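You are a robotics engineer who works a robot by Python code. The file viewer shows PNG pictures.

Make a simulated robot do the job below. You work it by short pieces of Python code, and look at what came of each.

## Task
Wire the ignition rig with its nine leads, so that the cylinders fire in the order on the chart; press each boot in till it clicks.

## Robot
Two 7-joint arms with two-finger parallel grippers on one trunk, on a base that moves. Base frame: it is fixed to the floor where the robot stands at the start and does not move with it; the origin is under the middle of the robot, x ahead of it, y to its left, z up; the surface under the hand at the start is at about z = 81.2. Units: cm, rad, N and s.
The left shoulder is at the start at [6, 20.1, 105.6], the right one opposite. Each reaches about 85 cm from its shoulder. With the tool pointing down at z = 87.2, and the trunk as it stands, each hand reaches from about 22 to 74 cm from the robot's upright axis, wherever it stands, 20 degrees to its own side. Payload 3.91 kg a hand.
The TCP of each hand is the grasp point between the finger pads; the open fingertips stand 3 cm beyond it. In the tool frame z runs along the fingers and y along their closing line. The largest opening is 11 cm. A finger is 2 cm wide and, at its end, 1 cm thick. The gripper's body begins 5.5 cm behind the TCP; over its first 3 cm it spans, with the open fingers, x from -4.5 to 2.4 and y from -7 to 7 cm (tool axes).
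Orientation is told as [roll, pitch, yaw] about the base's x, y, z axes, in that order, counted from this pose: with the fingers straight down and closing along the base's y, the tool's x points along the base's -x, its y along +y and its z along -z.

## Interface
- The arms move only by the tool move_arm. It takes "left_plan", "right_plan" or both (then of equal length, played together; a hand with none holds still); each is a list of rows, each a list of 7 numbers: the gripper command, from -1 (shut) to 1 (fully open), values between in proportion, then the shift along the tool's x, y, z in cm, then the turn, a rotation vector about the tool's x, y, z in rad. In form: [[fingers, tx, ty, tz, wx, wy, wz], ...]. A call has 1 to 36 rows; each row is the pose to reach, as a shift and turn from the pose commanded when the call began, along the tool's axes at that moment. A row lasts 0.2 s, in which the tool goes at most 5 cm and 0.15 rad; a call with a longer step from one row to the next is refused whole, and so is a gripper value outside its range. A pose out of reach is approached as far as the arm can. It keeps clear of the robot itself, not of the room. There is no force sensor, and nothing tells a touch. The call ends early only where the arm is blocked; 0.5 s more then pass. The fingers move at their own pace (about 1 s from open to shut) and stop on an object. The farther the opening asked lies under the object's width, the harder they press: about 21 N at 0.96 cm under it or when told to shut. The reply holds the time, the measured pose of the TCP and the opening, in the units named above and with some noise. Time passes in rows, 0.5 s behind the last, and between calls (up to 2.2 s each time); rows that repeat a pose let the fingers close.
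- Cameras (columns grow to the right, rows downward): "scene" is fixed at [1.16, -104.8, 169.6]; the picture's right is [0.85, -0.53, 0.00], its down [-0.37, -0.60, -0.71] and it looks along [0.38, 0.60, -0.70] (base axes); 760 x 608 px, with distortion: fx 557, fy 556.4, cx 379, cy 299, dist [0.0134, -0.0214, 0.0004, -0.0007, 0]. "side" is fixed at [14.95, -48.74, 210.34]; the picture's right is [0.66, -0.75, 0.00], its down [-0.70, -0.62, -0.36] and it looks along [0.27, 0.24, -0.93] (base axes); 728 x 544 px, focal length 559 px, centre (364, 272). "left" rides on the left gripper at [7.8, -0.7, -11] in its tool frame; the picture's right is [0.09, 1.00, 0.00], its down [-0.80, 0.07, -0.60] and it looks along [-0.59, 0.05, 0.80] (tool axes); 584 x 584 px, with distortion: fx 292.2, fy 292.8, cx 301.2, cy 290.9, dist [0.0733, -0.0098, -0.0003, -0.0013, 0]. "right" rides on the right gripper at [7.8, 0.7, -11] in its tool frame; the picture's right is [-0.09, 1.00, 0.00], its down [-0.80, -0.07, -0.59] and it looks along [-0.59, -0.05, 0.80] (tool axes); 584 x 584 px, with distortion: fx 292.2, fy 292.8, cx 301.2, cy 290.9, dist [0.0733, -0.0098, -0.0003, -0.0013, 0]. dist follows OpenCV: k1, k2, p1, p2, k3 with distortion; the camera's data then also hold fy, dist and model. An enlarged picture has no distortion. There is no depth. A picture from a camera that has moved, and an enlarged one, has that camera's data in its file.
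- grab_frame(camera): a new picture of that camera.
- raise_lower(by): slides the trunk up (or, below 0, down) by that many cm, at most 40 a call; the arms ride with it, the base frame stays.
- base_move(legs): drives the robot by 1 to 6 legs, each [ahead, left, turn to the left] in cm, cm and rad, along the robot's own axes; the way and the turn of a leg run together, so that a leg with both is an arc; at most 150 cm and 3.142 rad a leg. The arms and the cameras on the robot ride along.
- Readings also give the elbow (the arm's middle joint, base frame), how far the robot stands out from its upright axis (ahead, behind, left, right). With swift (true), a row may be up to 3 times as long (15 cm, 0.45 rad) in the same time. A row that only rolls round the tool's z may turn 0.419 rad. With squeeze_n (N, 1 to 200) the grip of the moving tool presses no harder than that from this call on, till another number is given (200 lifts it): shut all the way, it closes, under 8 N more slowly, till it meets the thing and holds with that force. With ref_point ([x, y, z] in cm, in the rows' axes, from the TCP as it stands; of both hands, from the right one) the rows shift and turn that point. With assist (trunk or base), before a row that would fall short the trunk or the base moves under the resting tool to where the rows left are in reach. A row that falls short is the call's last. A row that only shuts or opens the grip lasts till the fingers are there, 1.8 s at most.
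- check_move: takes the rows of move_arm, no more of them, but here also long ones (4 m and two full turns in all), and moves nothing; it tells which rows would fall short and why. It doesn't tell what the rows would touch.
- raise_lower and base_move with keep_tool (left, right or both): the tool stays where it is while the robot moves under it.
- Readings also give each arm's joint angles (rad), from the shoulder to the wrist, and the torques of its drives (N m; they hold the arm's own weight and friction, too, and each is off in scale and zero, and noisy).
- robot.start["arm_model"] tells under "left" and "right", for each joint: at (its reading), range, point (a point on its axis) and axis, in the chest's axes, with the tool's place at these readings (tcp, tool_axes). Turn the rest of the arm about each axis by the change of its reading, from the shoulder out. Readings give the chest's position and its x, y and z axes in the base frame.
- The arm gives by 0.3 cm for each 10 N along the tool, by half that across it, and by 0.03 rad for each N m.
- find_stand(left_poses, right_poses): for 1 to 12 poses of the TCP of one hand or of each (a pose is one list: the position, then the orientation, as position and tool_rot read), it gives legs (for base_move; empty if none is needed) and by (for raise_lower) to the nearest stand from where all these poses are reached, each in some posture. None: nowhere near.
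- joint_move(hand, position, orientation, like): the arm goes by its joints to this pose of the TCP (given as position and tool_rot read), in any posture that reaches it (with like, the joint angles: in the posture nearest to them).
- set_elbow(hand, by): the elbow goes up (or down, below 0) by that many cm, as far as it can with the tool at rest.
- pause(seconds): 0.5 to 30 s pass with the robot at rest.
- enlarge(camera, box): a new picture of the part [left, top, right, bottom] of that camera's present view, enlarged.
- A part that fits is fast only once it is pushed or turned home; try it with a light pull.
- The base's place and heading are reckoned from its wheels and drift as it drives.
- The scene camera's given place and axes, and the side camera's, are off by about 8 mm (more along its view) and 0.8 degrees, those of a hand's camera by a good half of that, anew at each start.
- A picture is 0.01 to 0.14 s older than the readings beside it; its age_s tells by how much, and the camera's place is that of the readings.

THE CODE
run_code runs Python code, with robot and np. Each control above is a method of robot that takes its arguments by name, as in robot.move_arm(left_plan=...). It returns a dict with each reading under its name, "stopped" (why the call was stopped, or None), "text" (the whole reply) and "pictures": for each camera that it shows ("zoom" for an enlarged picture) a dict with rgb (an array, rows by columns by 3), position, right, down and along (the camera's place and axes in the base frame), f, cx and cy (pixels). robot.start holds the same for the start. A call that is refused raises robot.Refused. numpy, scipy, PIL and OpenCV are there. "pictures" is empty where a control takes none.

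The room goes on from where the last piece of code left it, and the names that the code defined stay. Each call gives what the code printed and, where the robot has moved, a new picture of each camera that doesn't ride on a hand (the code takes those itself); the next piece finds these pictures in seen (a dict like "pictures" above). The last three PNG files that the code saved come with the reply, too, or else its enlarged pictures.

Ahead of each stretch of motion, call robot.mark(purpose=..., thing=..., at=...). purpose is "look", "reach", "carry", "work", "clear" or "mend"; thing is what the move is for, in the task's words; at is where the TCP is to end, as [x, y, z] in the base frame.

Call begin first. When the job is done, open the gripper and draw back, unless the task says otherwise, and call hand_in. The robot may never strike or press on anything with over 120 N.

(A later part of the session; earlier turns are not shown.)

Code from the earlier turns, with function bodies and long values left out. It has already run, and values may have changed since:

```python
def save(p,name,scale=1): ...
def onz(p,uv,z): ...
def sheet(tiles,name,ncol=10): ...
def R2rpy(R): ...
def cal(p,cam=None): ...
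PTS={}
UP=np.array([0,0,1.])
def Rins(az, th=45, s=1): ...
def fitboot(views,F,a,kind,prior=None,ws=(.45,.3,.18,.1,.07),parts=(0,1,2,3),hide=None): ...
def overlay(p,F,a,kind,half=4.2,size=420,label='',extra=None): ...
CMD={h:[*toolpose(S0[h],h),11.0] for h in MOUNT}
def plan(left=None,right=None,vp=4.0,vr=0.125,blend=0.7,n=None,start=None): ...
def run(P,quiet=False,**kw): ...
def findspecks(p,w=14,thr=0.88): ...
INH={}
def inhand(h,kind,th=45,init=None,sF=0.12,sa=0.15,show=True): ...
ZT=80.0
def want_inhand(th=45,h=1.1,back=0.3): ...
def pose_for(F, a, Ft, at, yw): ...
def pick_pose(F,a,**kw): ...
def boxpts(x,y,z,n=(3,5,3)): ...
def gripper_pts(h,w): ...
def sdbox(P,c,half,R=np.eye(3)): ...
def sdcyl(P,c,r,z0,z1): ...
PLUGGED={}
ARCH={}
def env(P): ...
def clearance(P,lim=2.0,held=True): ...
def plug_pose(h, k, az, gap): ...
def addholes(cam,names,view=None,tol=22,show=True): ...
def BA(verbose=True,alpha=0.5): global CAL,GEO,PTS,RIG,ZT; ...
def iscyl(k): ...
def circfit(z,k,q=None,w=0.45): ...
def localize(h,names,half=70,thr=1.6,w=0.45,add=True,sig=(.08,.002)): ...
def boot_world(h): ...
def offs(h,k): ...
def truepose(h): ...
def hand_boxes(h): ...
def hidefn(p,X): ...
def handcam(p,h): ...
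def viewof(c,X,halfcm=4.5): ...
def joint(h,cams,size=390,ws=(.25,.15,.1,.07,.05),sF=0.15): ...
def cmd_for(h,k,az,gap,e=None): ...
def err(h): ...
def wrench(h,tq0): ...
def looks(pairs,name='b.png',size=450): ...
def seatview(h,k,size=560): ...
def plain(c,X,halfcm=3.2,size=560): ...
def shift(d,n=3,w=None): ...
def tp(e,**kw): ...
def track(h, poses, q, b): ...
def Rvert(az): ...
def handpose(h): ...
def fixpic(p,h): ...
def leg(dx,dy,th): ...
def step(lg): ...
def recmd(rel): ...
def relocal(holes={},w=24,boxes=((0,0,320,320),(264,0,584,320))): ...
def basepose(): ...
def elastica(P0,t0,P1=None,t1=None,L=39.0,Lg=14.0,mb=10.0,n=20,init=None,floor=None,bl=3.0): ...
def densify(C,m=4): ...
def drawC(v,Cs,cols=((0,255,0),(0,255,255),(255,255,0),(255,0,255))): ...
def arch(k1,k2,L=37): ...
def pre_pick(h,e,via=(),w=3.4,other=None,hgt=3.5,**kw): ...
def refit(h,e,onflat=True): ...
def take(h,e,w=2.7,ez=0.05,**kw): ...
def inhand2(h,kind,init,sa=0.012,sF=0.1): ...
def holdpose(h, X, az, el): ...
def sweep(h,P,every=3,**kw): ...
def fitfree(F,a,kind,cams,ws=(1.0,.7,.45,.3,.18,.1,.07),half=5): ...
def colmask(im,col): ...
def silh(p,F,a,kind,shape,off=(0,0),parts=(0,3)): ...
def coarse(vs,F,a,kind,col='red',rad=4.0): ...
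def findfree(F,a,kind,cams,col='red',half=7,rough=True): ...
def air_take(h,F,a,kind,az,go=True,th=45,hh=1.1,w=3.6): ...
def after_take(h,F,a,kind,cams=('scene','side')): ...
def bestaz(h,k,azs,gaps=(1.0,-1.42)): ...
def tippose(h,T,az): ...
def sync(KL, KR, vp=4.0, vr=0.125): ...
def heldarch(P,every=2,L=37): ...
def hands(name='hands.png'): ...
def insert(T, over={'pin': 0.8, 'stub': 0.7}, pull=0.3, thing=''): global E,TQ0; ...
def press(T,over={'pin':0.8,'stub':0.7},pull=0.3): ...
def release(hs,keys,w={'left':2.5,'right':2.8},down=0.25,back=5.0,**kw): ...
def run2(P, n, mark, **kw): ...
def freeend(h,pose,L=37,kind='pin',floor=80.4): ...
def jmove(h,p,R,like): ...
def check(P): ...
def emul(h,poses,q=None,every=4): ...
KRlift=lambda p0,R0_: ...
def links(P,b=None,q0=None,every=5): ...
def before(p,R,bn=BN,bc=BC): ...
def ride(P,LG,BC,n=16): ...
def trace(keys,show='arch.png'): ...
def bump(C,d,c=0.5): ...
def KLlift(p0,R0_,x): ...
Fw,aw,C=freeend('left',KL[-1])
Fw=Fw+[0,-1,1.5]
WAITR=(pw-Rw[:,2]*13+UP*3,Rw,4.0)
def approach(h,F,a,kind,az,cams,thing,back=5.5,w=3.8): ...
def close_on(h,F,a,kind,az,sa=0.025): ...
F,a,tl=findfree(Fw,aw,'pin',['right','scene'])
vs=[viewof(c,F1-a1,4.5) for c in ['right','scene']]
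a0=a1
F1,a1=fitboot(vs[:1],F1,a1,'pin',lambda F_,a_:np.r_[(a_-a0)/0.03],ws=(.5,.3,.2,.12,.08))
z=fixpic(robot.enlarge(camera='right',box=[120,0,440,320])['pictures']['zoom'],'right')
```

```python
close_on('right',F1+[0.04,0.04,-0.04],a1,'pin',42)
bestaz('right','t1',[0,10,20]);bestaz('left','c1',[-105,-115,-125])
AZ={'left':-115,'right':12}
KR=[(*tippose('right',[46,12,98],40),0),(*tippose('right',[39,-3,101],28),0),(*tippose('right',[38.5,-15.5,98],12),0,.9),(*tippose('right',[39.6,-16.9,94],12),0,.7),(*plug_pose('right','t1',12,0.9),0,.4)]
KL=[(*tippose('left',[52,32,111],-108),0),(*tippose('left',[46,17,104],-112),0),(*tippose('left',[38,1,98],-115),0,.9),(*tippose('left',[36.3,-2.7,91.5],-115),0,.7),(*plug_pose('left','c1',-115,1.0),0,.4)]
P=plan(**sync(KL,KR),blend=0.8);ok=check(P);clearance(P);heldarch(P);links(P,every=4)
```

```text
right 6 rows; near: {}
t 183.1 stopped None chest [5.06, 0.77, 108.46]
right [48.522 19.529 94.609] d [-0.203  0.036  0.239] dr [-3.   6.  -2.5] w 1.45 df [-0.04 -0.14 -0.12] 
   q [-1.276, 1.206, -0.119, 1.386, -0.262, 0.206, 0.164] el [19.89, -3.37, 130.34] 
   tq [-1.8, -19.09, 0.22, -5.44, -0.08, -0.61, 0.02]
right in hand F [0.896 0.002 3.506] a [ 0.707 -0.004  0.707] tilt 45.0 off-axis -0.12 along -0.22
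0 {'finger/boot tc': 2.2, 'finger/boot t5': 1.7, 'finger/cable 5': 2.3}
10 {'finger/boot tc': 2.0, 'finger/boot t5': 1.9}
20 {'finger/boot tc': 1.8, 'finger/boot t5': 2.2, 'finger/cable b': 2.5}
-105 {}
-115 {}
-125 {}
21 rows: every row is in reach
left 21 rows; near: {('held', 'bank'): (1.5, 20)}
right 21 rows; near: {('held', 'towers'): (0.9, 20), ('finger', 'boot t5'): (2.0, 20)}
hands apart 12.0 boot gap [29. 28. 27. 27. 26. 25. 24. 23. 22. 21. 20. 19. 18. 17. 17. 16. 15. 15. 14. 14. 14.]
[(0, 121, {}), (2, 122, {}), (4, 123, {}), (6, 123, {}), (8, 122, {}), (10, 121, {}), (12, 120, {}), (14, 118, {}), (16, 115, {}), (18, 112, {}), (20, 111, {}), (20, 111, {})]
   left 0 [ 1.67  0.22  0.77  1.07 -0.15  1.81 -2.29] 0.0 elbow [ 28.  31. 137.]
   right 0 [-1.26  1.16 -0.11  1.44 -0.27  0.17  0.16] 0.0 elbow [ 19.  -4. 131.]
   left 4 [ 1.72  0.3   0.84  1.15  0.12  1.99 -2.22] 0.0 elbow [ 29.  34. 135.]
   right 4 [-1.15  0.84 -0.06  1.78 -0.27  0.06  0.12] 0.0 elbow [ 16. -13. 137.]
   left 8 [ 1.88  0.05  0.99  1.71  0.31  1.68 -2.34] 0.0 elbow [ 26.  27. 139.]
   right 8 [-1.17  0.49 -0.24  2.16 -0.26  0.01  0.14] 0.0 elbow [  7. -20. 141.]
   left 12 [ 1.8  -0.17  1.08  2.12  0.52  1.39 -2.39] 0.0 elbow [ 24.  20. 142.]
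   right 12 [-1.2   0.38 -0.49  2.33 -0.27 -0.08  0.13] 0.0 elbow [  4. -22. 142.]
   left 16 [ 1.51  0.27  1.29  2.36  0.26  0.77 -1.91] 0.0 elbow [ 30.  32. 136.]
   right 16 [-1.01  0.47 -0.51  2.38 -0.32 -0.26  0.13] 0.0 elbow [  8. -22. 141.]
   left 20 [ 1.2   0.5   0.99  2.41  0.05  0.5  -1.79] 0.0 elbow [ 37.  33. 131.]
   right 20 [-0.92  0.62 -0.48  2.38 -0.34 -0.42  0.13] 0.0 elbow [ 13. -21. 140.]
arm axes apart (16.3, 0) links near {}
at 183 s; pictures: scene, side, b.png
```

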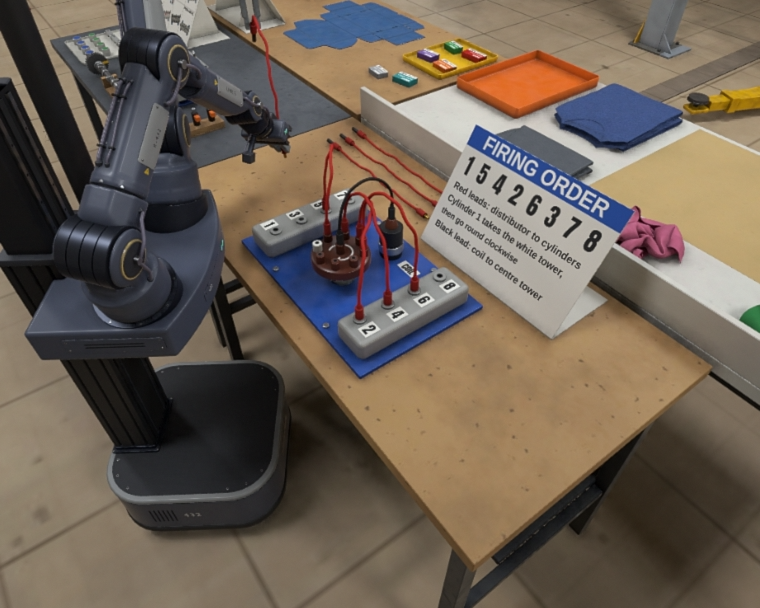

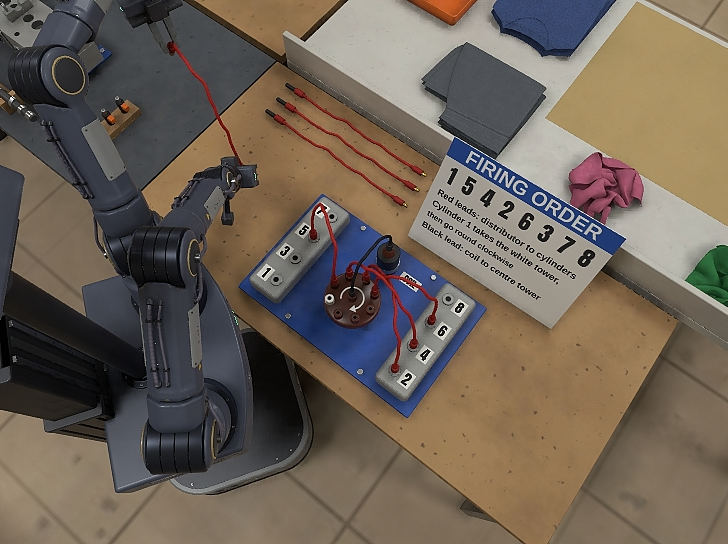

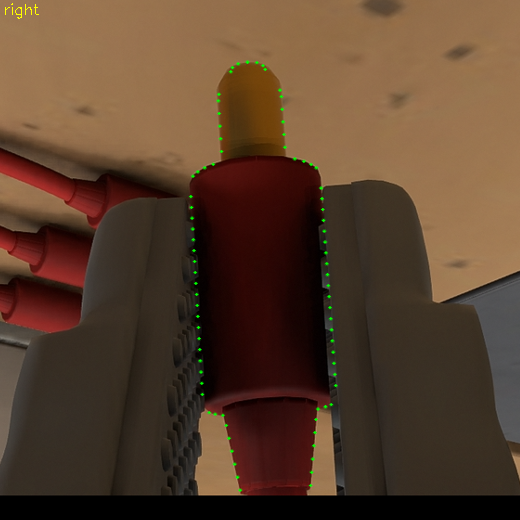

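```python
KL[0]=(*tippose('left',[53,30,106],-105),0);KL[1]=(*tippose('left',[48,16,101],-112),0);KL[2]=(*tippose('left',[39,1.5,96],-115),0,.9)
P=plan(**sync(KL,KR),blend=0.8);ok=check(P);clearance(P);heldarch(P,every=4);links(P,every=4)
assert ok
robot.mark(purpose='carry',thing='red lead for cylinder 1',at=list(map(float,KR[-1][0])))
r=run(P);hands()
assert r['stopped'] is None
tl=localize('left',['c1','c3','t1','t8'],add=False,sig=(.12,.002))+localize('right',['t1','t8','t3','c7','c3'],add=False,sig=(.12,.002))
b=joint('left',['scene','side','right'])+joint('right',['left','scene','side'])
offs('left','c1');offs('right','t1');sheet(tl,'h.png',9);sheet(b,'b.png',4)
```

```text
20 rows: every row is in reach
left 20 rows; near: {('held', 'bank'): (1.5, 19)}
right 20 rows; near: {('held', 'towers'): (0.9, 19), ('finger', 'boot t5'): (2.0, 19)}
hands apart 12.0 boot gap [29. 27. 25. 23. 22. 21. 21. 21. 21. 20. 19. 19. 18. 17. 16. 15. 15. 14. 14. 14.]
[(0, 120, {}), (4, 121, {}), (8, 120, {}), (12, 118, {}), (16, 114, {}), (19, 111, {})]
   left 0 [ 1.67  0.22  0.77  1.09 -0.15  1.79 -2.28] 0.0 elbow [ 28.  31. 137.]
   right 0 [-1.26  1.16 -0.11  1.44 -0.27  0.17  0.16] 0.0 elbow [ 19.  -4. 131.]
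   left 4 [ 1.71  0.31  0.83  1.29  0.13  1.82 -2.22] 0.0 elbow [ 29.  34. 135.]
   right 4 [-1.15  0.84 -0.06  1.78 -0.27  0.06  0.12] 0.0 elbow [ 16. -13. 137.]
   left 8 [ 1.71  0.16  0.93  1.76  0.25  1.52 -2.25] 0.0 elbow [ 27.  30. 138.]
   right 8 [-1.18  0.47 -0.25  2.18 -0.26  0.    0.14] 0.0 elbow [  6. -20. 141.]
   left 12 [ 1.61  0.03  1.05  2.15  0.41  1.19 -2.24] 0.0 elbow [ 26.  26. 140.]
   right 12 [-1.19  0.38 -0.52  2.35 -0.27 -0.09  0.13] 0.0 elbow [  4. -22. 142.]
   left 16 [ 1.29  0.32  1.06  2.38  0.26  0.66 -1.94] 0.0 elbow [ 33.  31. 135.]
   right 16 [-0.97  0.52 -0.49  2.38 -0.34 -0.31  0.13] 0.0 elbow [  9. -22. 141.]
   left 19 [ 1.15  0.47  0.92  2.41  0.14  0.5  -1.88] 0.0 elbow [ 37.  32. 132.]
   right 19 [-0.92  0.62 -0.48  2.38 -0.34 -0.42  0.13] 0.0 elbow [ 13. -21. 140.]
arm axes apart (16.3, 0) links near {}
t 188.1 stopped None chest [5.02, 0.62, 108.41]
left [36.652 -1.549 95.044] d [-0.111 -0.034  0.215] dr [-8.2 -0.8 10.4] w 1.66 df [ 0.05  0.07 -0.01] 
   q [1.154, 0.449, 0.911, 2.414, 0.185, 0.508, -1.936] el [36.72, 32.25, 132.35] 
   tq [-1.49, -7.93, 2.91, -1.45, 0.34, 0.39, -0.03]
right [ 38.053 -17.27   96.371] d [-0.231  0.057  0.307] dr [ 1.3  6.  -2.8] w 1.5 df [-0.16 -0.13 -0.  ] 
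   q [-0.93, 0.618, -0.468, 2.37, -0.314, -0.4, 0.12] el [13.06, -21.07, 139.7] 
   tq [-2.34, -8.9, 0.56, -2.92, 0.02, -0.73, 0.0]
left localized: shift [ 0.025 -0.045 -0.018] rot [-0.9 -0.6  0.1] res {'c1': 0.004, 'c3': 0.005, 't1': 0.007, 't8': 0.163}
right localized: shift [ 0.099 -0.101 -0.159] rot [-0.8  1.7  0.2] res {'t1': 0.021, 't8': 0.01, 't3': 0.002, 'c7': 0.005, 'c3': 0.005}
left joint: dF [0.043 0.077 0.041] in hand [ 0.865 -0.008  3.608] [ 0.723 -0.001  0.691] tilt 43.7
right joint: dF [ 0.118  0.027 -0.03 ] in hand [0.831 0.005 3.612] [0.698 0.    0.716] tilt 45.8
left c1 tip-hole [-0.003  0.02   1.251] axis [ 0.004  0.015 -1.   ]
right t1 tip-hole [-0.027 -0.011  1.005] axis [ 0.006  0.008 -1.   ]
at 188 s; pictures: scene, side, hands.png, h.png, b.png
```

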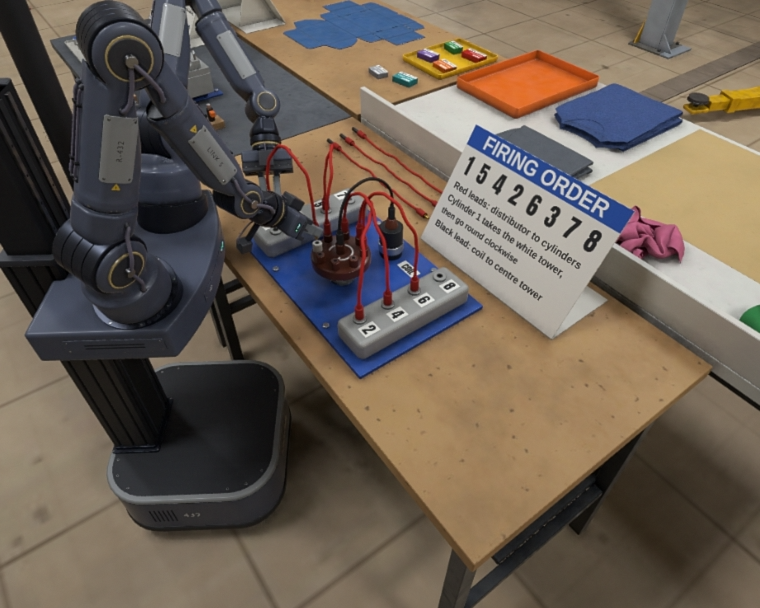

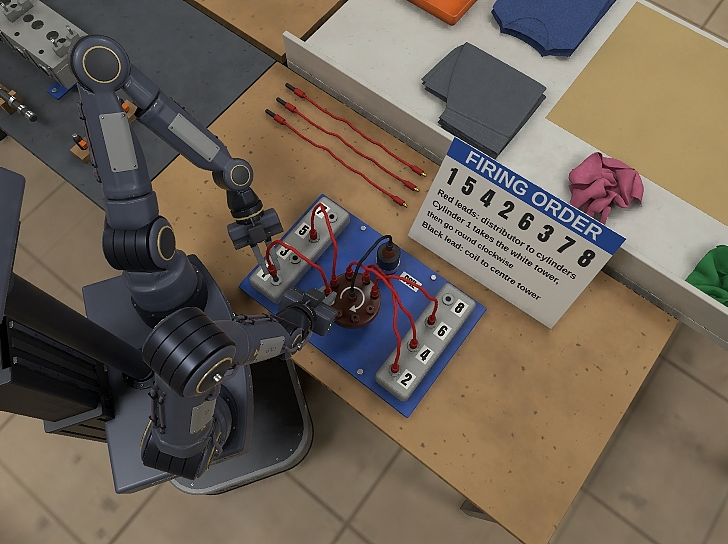

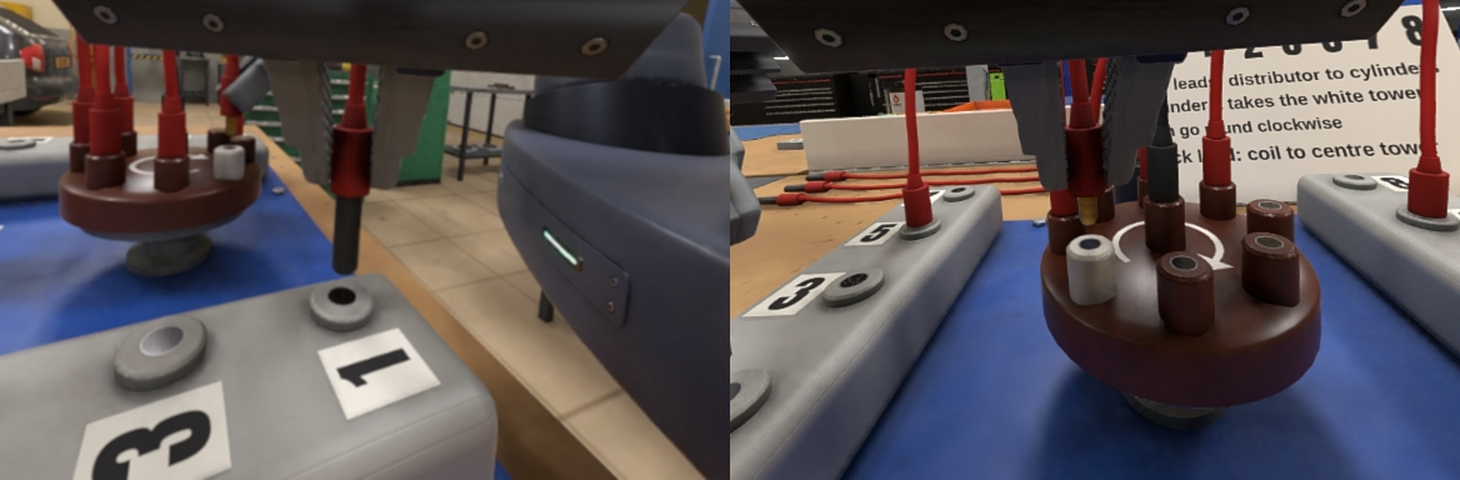

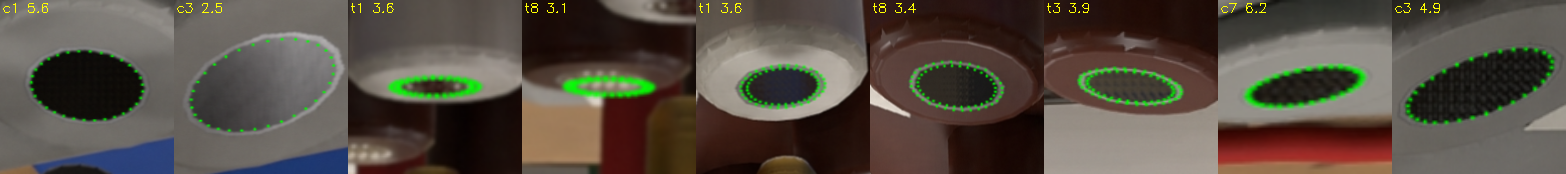

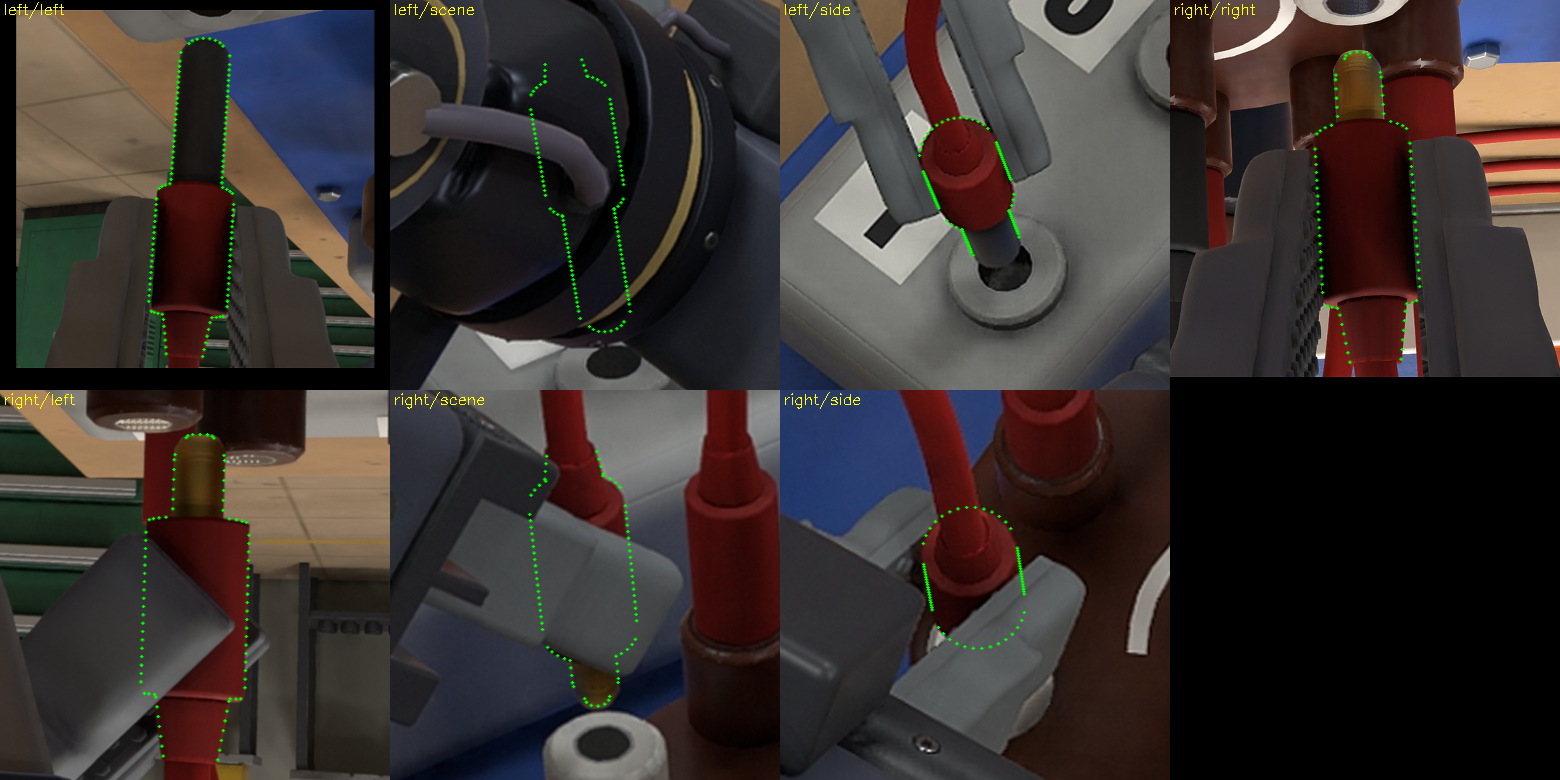

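```python
import inspect
ok=insert({'left':'c1','right':'t1'},over={'pin':0.8,'stub':0.75},pull=0.3,thing='boots of the lead for cylinder 1');print(ok)
```

```text
left c1 tip-hole [-0.114  0.002 -1.376] axis [-0.001  0.002 -1.   ]
right t1 tip-hole [ 0.021  0.06  -0.57 ] axis [ 0.005 -0.001 -1.   ]
entered {'left': array([-0.65 ,  0.589,  2.277]), 'right': array([1.078, 0.85 , 1.796])}
left c1 tip-hole [-0.058 -0.043 -3.65 ] axis [-0.006 -0.007 -1.   ]
right t1 tip-hole [-0.062  0.06  -1.393] axis [ 0.016  0.003 -1.   ]
pressed {'left': array([ 2.231,  1.75 , 24.179]), 'right': array([ 0.388, -2.187, 16.475])}
left c1 tip-hole [-0.081  0.054 -3.505] axis [ 0.001  0.01  -1.   ]
right t1 tip-hole [-0.083  0.02  -1.344] axis [-0.008 -0.001 -1.   ]
pulled {'left': array([ -0.512,  -0.014, -10.213]), 'right': array([  2.321,   3.55 , -13.274])}
True
at 192 s; pictures: scene, side, b.png
```

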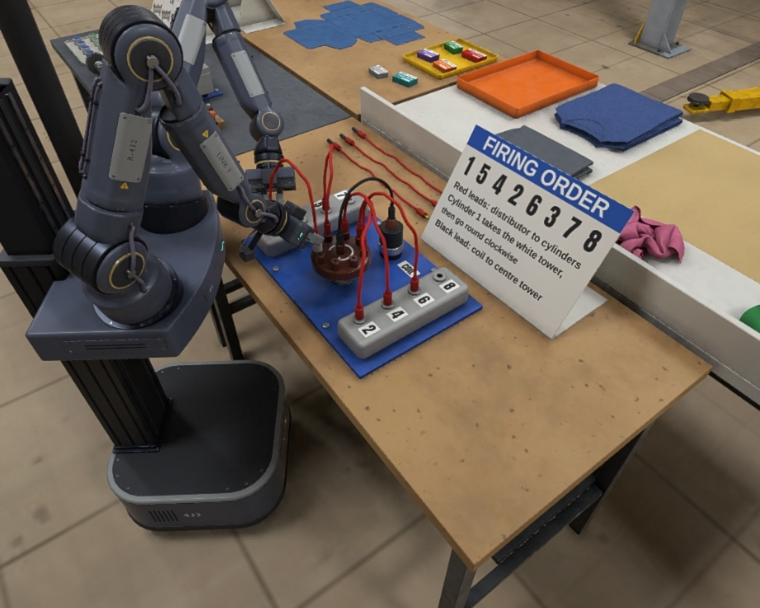

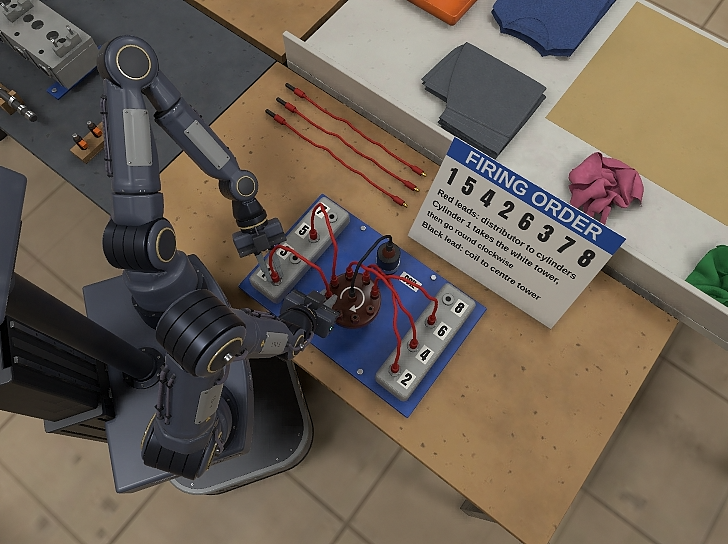

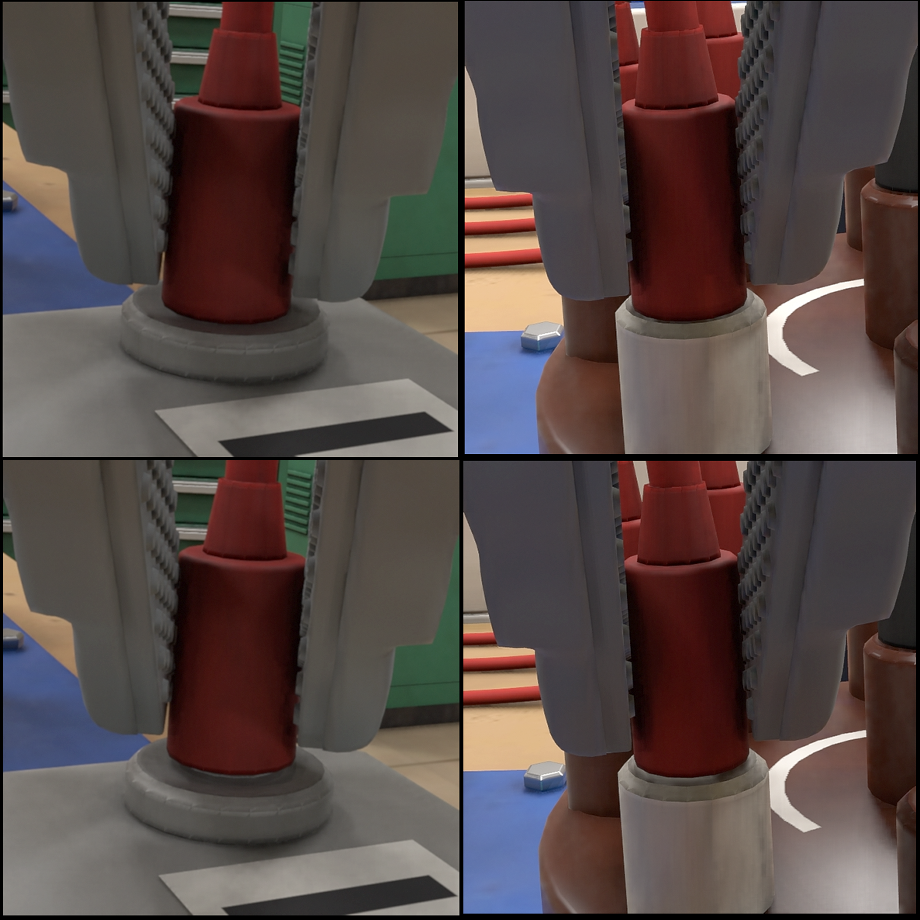

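```python
PLUGGED.update(t1=1,c1=1);ARCH['1']=arch('t1','c1')
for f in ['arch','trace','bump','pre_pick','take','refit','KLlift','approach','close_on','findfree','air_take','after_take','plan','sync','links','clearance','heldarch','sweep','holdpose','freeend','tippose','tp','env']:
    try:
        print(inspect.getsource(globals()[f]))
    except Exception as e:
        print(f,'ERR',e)
print(WAITR)
```

```text
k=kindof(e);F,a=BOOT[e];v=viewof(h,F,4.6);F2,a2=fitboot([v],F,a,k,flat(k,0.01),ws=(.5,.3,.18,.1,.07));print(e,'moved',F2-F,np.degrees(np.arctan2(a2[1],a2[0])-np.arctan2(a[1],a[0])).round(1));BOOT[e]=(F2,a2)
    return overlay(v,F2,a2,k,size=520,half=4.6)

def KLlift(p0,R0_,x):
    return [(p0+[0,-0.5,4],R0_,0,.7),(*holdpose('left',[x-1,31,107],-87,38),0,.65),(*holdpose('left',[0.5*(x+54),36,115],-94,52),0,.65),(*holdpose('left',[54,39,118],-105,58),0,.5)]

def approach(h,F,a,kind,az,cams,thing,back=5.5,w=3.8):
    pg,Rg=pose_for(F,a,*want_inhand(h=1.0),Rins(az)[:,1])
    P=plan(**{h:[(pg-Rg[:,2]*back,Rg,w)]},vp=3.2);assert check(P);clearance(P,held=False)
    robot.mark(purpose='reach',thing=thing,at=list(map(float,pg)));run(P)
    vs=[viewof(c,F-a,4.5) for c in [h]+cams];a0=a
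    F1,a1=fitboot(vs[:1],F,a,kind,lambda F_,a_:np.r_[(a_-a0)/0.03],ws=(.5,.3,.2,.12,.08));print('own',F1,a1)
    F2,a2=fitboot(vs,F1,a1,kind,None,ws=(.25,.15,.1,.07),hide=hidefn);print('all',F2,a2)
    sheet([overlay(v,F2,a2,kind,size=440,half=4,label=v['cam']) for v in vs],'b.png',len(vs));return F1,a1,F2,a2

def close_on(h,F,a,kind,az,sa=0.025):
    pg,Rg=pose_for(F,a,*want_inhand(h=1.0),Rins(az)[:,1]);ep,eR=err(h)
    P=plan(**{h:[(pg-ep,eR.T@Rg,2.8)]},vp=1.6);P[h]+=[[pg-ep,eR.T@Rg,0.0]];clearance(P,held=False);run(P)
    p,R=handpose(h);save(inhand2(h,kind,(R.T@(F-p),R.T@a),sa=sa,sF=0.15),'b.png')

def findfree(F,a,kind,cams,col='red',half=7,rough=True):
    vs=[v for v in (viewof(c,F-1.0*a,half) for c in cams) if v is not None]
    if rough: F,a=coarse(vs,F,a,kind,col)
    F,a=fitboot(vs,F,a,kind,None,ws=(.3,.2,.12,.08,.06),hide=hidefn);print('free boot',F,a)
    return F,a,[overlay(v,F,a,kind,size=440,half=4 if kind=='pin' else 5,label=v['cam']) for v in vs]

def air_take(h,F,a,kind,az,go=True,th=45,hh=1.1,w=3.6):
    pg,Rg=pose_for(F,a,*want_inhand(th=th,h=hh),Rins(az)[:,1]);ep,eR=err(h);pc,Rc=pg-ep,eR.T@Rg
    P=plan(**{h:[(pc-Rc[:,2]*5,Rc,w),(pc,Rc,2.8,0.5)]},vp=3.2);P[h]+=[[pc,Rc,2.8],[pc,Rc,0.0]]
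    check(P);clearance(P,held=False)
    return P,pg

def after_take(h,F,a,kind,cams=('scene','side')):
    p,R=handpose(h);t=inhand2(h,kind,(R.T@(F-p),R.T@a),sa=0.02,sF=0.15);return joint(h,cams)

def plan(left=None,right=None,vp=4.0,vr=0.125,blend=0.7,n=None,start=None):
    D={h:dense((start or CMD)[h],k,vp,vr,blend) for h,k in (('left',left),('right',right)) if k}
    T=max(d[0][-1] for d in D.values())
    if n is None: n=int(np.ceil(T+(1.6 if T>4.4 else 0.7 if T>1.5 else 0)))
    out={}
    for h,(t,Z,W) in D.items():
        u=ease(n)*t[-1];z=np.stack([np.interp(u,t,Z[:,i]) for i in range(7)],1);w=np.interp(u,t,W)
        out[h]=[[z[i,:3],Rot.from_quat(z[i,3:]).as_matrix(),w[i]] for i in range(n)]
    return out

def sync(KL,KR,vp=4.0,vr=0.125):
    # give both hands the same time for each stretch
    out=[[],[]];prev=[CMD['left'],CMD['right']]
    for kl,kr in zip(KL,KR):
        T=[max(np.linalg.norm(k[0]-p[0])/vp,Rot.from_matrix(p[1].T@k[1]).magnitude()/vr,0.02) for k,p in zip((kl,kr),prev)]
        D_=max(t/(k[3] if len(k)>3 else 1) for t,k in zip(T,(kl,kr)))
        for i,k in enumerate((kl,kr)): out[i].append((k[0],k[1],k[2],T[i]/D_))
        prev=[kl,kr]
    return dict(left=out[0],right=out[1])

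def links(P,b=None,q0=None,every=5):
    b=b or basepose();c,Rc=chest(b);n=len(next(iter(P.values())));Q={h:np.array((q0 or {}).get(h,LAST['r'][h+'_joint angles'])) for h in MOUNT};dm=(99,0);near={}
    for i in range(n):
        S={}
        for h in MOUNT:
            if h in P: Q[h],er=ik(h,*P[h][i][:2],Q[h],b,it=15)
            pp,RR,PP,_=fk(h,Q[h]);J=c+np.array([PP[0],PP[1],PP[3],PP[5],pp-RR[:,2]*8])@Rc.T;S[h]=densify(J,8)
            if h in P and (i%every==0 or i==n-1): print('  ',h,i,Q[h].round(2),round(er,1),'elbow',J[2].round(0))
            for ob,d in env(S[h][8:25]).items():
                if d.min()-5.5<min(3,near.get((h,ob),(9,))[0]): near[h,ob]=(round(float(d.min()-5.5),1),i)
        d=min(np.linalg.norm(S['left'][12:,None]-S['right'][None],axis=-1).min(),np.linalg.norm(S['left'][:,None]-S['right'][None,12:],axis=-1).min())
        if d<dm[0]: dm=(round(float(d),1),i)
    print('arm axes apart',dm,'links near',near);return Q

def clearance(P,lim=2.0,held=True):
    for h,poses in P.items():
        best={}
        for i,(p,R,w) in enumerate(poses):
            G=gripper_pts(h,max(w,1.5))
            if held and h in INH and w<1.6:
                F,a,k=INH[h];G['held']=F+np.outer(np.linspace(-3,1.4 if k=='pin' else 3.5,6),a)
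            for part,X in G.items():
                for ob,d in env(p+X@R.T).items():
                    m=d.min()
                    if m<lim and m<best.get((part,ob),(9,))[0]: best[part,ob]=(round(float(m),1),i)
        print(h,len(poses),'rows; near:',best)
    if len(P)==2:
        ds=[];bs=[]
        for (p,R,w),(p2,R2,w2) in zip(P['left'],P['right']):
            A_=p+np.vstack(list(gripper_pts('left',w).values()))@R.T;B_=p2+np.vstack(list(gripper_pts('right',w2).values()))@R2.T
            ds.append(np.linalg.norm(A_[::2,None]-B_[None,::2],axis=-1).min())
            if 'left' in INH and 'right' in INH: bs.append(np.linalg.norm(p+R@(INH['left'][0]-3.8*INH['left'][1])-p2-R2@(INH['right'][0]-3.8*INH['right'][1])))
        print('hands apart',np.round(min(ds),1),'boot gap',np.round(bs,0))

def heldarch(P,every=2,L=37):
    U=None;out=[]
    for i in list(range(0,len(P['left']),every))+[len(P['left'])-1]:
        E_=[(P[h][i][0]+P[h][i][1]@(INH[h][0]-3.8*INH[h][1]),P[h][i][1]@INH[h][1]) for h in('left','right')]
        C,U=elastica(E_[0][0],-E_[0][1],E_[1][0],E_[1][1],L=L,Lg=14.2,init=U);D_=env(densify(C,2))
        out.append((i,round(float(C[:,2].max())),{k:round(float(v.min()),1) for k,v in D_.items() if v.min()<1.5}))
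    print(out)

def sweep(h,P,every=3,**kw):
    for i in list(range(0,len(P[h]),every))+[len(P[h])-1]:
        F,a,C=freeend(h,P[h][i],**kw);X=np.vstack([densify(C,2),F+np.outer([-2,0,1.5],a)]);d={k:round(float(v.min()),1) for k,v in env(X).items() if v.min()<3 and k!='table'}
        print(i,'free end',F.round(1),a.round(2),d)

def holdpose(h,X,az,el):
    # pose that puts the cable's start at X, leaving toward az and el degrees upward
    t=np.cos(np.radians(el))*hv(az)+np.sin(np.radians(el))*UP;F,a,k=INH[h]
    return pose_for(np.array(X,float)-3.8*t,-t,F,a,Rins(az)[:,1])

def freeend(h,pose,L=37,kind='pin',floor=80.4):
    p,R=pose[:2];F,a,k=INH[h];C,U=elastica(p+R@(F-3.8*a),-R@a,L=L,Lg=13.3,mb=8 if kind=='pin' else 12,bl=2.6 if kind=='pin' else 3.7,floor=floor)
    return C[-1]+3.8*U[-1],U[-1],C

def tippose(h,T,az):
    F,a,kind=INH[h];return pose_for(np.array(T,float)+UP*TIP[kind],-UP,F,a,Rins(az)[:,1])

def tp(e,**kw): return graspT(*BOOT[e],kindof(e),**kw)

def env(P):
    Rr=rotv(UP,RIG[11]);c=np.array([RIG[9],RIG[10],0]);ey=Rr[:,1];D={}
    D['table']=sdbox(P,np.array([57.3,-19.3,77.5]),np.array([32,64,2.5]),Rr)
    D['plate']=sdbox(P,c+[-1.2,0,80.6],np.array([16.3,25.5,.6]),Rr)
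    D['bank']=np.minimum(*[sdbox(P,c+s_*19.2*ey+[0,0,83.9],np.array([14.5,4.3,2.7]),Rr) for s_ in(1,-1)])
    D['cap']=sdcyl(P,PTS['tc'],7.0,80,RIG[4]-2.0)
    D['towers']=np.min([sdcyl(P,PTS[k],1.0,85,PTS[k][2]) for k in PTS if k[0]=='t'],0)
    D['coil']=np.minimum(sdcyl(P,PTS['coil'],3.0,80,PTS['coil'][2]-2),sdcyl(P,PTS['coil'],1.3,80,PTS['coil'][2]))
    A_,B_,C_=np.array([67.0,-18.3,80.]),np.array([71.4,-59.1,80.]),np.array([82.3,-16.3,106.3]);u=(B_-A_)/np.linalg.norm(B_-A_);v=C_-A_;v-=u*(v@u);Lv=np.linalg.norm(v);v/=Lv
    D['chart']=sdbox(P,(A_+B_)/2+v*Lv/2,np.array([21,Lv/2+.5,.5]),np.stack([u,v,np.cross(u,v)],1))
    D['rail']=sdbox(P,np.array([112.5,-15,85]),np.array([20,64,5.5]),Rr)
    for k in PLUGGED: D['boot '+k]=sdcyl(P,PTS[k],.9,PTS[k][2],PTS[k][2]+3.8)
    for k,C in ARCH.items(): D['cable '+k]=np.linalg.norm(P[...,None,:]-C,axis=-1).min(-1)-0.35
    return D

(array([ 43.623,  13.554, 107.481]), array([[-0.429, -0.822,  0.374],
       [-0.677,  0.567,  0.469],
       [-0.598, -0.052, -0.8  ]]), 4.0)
at 192 s; pictures: none, as the robot has not moved
```

```python
trace(['1']);print(list(ARCH));print(ARCH['1'][::8].round(1))
```

```text
1 moved [1.9 0.6 1.3] top [ 38.8  -9.9 107.6]
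['2', '6', '4', 'b', '5', '1']
[[ 40.1 -16.9  94.4]
 [ 40.1 -16.7  98.4]
 [ 40.5 -15.7 100.9]
 [ 40.3 -14.4 104.1]
 [ 39.2 -11.9 107.4]
 [ 38.7  -8.  107.1]
 [ 38.3  -5.4 105.3]
 [ 37.   -3.8 101.4]
 [ 36.4  -2.5  97.6]
 [ 36.2  -2.7  94.7]
 [ 35.9  -3.3  90.8]]
at 192 s; pictures: arch.png
```

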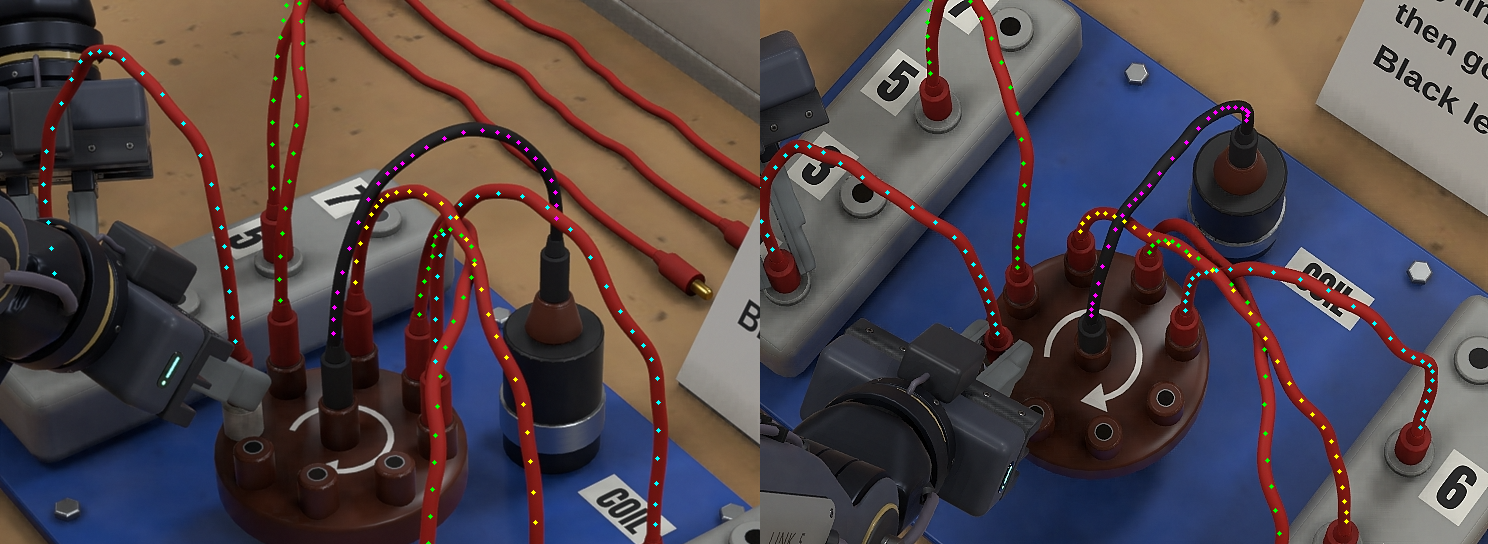

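```python
pg,Rg=tp('L2s',clear=0.03)
print(pg,R2rpy(Rg))
KLk=[(np.array([46,12,103.]),Rins(-105),3.2),(pg+[-3,-2,10],Rg,3.2),(pg+UP*3.5,Rg,3.2,0.6)]
print(R2rpy(Rins(-105)),R2rpy(CMD['left'][1]))
RW=(np.array([30.5,-11,104.]),Rins(25),4.0)
P=release(['left','right'],{'left':KLk,'right':[RW]},w={'left':2.9,'right':2.6},down=0.3,blend=1.2)
print(check(P));clearance(P,held=False);Q=links(P)
```

```text
[71.52  29.971 82.857] [-0.     0.785 -1.513]
[ 0.    -0.785 -1.833] [-0.005 -0.802 -2.014]
26 rows: every row is in reach
True
left 26 rows; near: {('finger', 'bank'): (0.5, 0), ('finger', 'boot c1'): (-0.2, 0), ('finger', 'cable 1'): (0.9, 0), ('body', 'cable 1'): (1.7, 1)}
right 26 rows; near: {('finger', 'towers'): (0.2, 0), ('finger', 'boot t5'): (1.9, 0), ('finger', 'boot t1'): (-0.2, 0), ('finger', 'cable 1'): (0.8, 7), ('finger', 'boot tc'): (1.9, 1)}
hands apart 10.5 boot gap [15. 15. 15. 16. 18. 20. 23. 25. 28. 30. 32. 33. 35. 37. 39. 41. 43. 45. 47. 50. 52. 54. 56. 57. 59. 59.]
   left 0 [ 1.07  0.64  0.74  2.4   0.05  0.38 -1.96] 0.0 elbow [ 41.  32. 128.]
   right 0 [-0.92  0.72 -0.48  2.38 -0.33 -0.51  0.14] 0.0 elbow [ 16. -20. 138.]
   left 5 [ 1.46  0.35  0.97  2.3   0.21  0.78 -2.11] 0.0 elbow [ 32.  33. 134.]
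   right 5 [-0.94  0.65 -0.49  2.41 -0.33 -0.47  0.13] 0.0 elbow [ 14. -21. 139.]
   left 10 [ 1.59  0.16  0.98  1.98  0.09  1.07 -1.94] 0.0 elbow [ 28.  29. 138.]
   right 10 [-0.99  0.54 -0.51  2.46 -0.34 -0.4   0.11] 0.0 elbow [ 10. -22. 140.]
   left 15 [ 1.12  0.38  0.74  1.78 -0.73  1.12 -1.2 ] 0.0 elbow [ 35.  30. 134.]
   right 15 [-1.07  0.41 -0.52  2.5  -0.34 -0.3   0.09] 0.0 elbow [  6. -23. 141.]
   left 20 [ 0.77  0.7   0.45  1.5  -1.3   1.4  -0.81] 0.0 elbow [ 45.  27. 127.]
   right 20 [-1.19  0.28 -0.53  2.51 -0.31 -0.16  0.07] 0.0 elbow [  1. -25. 142.]
   left 25 [ 0.74  0.96  0.34  1.24 -1.45  1.39 -0.8 ] 0.0 elbow [ 50.  25. 120.]
   right 25 [-1.33  0.18 -0.56  2.5  -0.28 -0.04  0.05] 0.0 elbow [ -2. -26. 142.]
arm axes apart (23.4, 0) links near {}
at 192 s; pictures: scene, side
```

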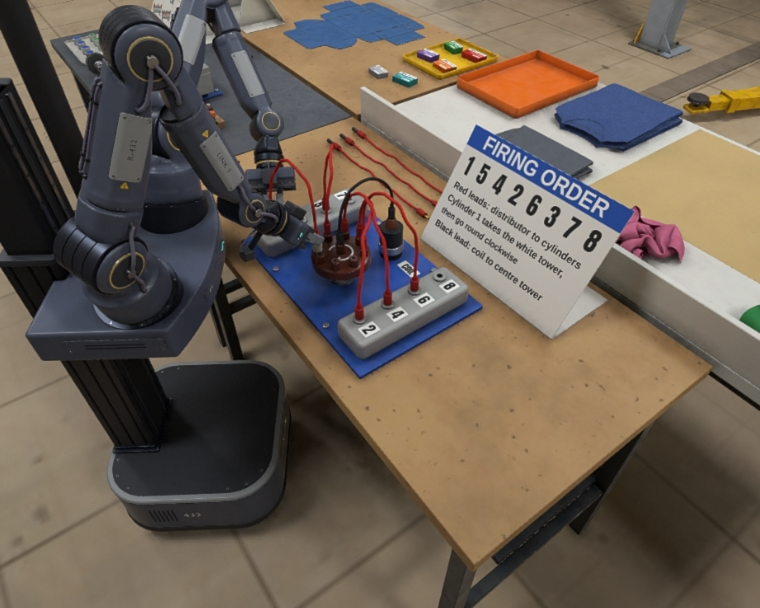

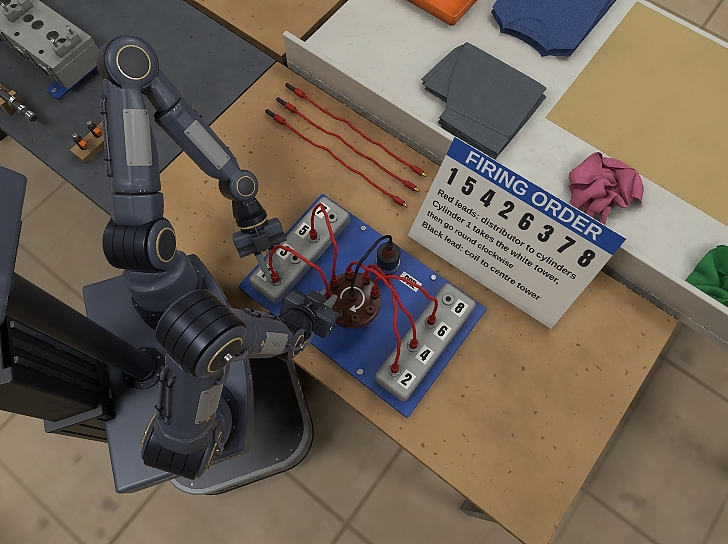

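```python
def rroute(keys,n=40):
    P=release(['right'],{'right':keys},w={'right':2.6},down=0.3,blend=1.2,n=n)
    clearance(P,held=False);return links(P,every=4)
print(R2rpy(WAITR[1]))
for keys in [[(np.array([32,-13,101.]),Rins(28),4.0),(np.array([31.5,-2,104.]),Rins(45),4.0),(np.array([36,8,106.]),Rins(55),4.0),WAITR],
             [(np.array([35,-16,106.]),Rins(20,35),4.0),(np.array([38,-8,114.]),Rins(35,35),4.0),(np.array([41,4,112.]),Rins(50,35),4.0),WAITR]]:
    rroute(keys)
```

```text
[-0.064 -0.64   1.006]
right 42 rows; near: {('finger', 'towers'): (0.2, 0), ('finger', 'boot t5'): (1.9, 0), ('finger', 'boot t1'): (-0.2, 0), ('finger', 'cable 1'): (0.7, 23), ('finger', 'boot tc'): (1.9, 1)}
   right 0 [-0.92  0.72 -0.48  2.38 -0.33 -0.51  0.14] 0.0 elbow [ 16. -20. 138.]
   right 4 [-0.94  0.65 -0.49  2.41 -0.34 -0.47  0.13] 0.0 elbow [ 13. -21. 139.]
   right 8 [-0.97  0.52 -0.5   2.47 -0.38 -0.4   0.11] 0.0 elbow [ 10. -22. 141.]
   right 12 [-0.97  0.4  -0.43  2.49 -0.47 -0.29  0.12] 0.0 elbow [  6. -24. 141.]
   right 16 [-0.92  0.32 -0.26  2.48 -0.59 -0.19  0.2 ] 0.0 elbow [  4. -26. 141.]
   right 20 [-0.84  0.31 -0.03  2.43 -0.69 -0.1   0.3 ] 0.0 elbow [  4. -27. 141.]
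   right 24 [-0.76  0.37  0.19  2.34 -0.74 -0.02  0.34] 0.0 elbow [  6. -27. 141.]
   right 28 [-0.72  0.48  0.35  2.2  -0.74  0.07  0.32] 0.0 elbow [ 10. -27. 140.]
   right 32 [-0.71  0.6   0.46  2.03 -0.74  0.2   0.27] 0.0 elbow [ 14. -26. 139.]
   right 36 [-0.73  0.73  0.52  1.82 -0.72  0.37  0.21] 0.0 elbow [ 17. -24. 137.]
   right 40 [-0.77  0.86  0.55  1.59 -0.7   0.56  0.13] 0.0 elbow [ 20. -21. 135.]
   right 41 [-0.78  0.88  0.55  1.56 -0.7   0.58  0.13] 0.0 elbow [ 21. -21. 135.]
arm axes apart (8.1, 41) links near {}
right 42 rows; near: {('finger', 'towers'): (0.2, 0), ('finger', 'boot t5'): (1.9, 0), ('finger', 'boot t1'): (-0.2, 0), ('finger', 'cable 1'): (-0.1, 19), ('finger', 'boot tc'): (1.9, 1)}
   right 0 [-0.92  0.72 -0.48  2.38 -0.33 -0.51  0.14] 0.0 elbow [ 16. -20. 138.]
   right 4 [-0.94  0.64 -0.5   2.42 -0.34 -0.47  0.13] 0.0 elbow [ 13. -21. 139.]
   right 8 [-0.98  0.48 -0.52  2.47 -0.37 -0.4   0.11] 0.0 elbow [  8. -23. 141.]
   right 12 [-0.99  0.3  -0.48  2.47 -0.44 -0.29  0.11] 0.0 elbow [  3. -26. 141.]
   right 16 [-0.88  0.18 -0.27  2.41 -0.64 -0.15  0.28] 0.0 elbow [ -0. -28. 141.]
   right 20 [-0.12  0.2   0.65  2.3  -1.16  0.04  0.74] 0.0 elbow [  0. -33. 140.]
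   right 24 [ 0.01  0.35  0.94  2.18 -1.06  0.19  0.58] 0.0 elbow [  4. -35. 138.]
   right 28 [-0.15  0.49  0.9   2.08 -1.11  0.24  0.58] 0.0 elbow [  9. -35. 137.]
   right 32 [-0.3   0.65  0.87  1.96 -1.15  0.33  0.55] 0.0 elbow [ 15. -33. 136.]
   right 36 [-0.44  0.82  0.87  1.79 -1.12  0.51  0.46] 0.0 elbow [ 20. -30. 134.]
   right 40 [-0.59  0.98  0.86  1.59 -1.06  0.71  0.35] 0.0 elbow [ 24. -25. 131.]
   right 41 [-0.6   1.    0.86  1.56 -1.06  0.73  0.34] 0.0 elbow [ 25. -24. 131.]
arm axes apart (8.1, 41) links near {}
at 192 s; pictures: none, as the robot has not moved
```

```python
RW=(np.array([32,-13.5,101.5]),Rins(26),4.0)
P=release(['left','right'],{'left':KLk,'right':[RW]},w={'left':2.9,'right':2.6},down=0.3,blend=1.2)
assert check(P);clearance(P,held=False);Q=links(P,every=8)
robot.mark(purpose='reach',thing='red lead for cylinder 3',at=list(map(float,pg)))
run(P);INH.clear()
save(refit('left','L2s'),'b.png')
```

```text
26 rows: every row is in reach
left 26 rows; near: {('finger', 'bank'): (0.5, 0), ('finger', 'boot c1'): (-0.2, 0), ('finger', 'cable 1'): (0.9, 0), ('body', 'cable 1'): (1.7, 1)}
right 26 rows; near: {('finger', 'towers'): (0.2, 0), ('finger', 'boot t5'): (1.9, 0), ('finger', 'boot t1'): (-0.2, 0), ('finger', 'cable 1'): (0.8, 8), ('finger', 'boot tc'): (1.9, 1)}
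hands apart 10.5 boot gap [15. 15. 15. 16. 18. 20. 23. 25. 28. 30. 32. 33. 35. 37. 39. 41. 43. 45. 48. 50. 52. 54. 56. 57. 59. 59.]
   left 0 [ 1.07  0.64  0.74  2.4   0.05  0.38 -1.96] 0.0 elbow [ 41.  32. 128.]
   right 0 [-0.92  0.72 -0.48  2.38 -0.33 -0.51  0.14] 0.0 elbow [ 16. -20. 138.]
   left 8 [ 1.68  0.14  1.01  2.09  0.29  1.09 -2.16] 0.0 elbow [ 27.  29. 138.]
   right 8 [-0.95  0.61 -0.5   2.43 -0.35 -0.45  0.12] 0.0 elbow [ 12. -21. 140.]
   left 16 [ 1.03  0.43  0.68  1.74 -0.87  1.17 -1.09] 0.0 elbow [ 37.  30. 133.]
   right 16 [-0.98  0.44 -0.48  2.48 -0.41 -0.33  0.11] 0.0 elbow [  7. -24. 141.]
   left 24 [ 0.74  0.94  0.34  1.26 -1.44  1.4  -0.79] 0.0 elbow [ 50.  25. 121.]
   right 24 [-0.92  0.27 -0.32  2.5  -0.57 -0.17  0.18] 0.0 elbow [  2. -27. 141.]
   left 25 [ 0.74  0.96  0.34  1.24 -1.45  1.39 -0.8 ] 0.0 elbow [ 50.  25. 120.]
   right 25 [-0.91  0.26 -0.3   2.5  -0.59 -0.16  0.19] 0.0 elbow [  2. -27. 141.]
arm axes apart (23.4, 0) links near {}
t 197.9 stopped None chest [5.14, 0.52, 108.52]
left [71.252 30.067 86.499] d [-0.269  0.096  0.142] dr [-9.8 -4.8  3.7] w 3.21 df [0.04 0.19 0.08] 
   q [0.728, 0.956, 0.318, 1.239, -1.426, 1.374, -0.798] el [49.47, 25.92, 120.27] 
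   tq [-3.92, -17.51, 2.66, -3.52, -0.62, 0.51, 0.05]
right [ 31.884 -13.413 101.851] d [-0.116  0.087  0.351] dr [-1.6  7.1 -5.7] w 3.94 df [ 0.03 -0.03  0.02] 
   q [-0.902, 0.26, -0.29, 2.494, -0.553, -0.147, 0.164] el [2.57, -26.84, 141.45] 
   tq [-1.36, -4.0, 1.29, -4.25, -0.09, -0.76, 0.04]
L2s moved [-0.051 -0.021  0.003] 0.1
at 198 s; pictures: scene, side, b.png
```

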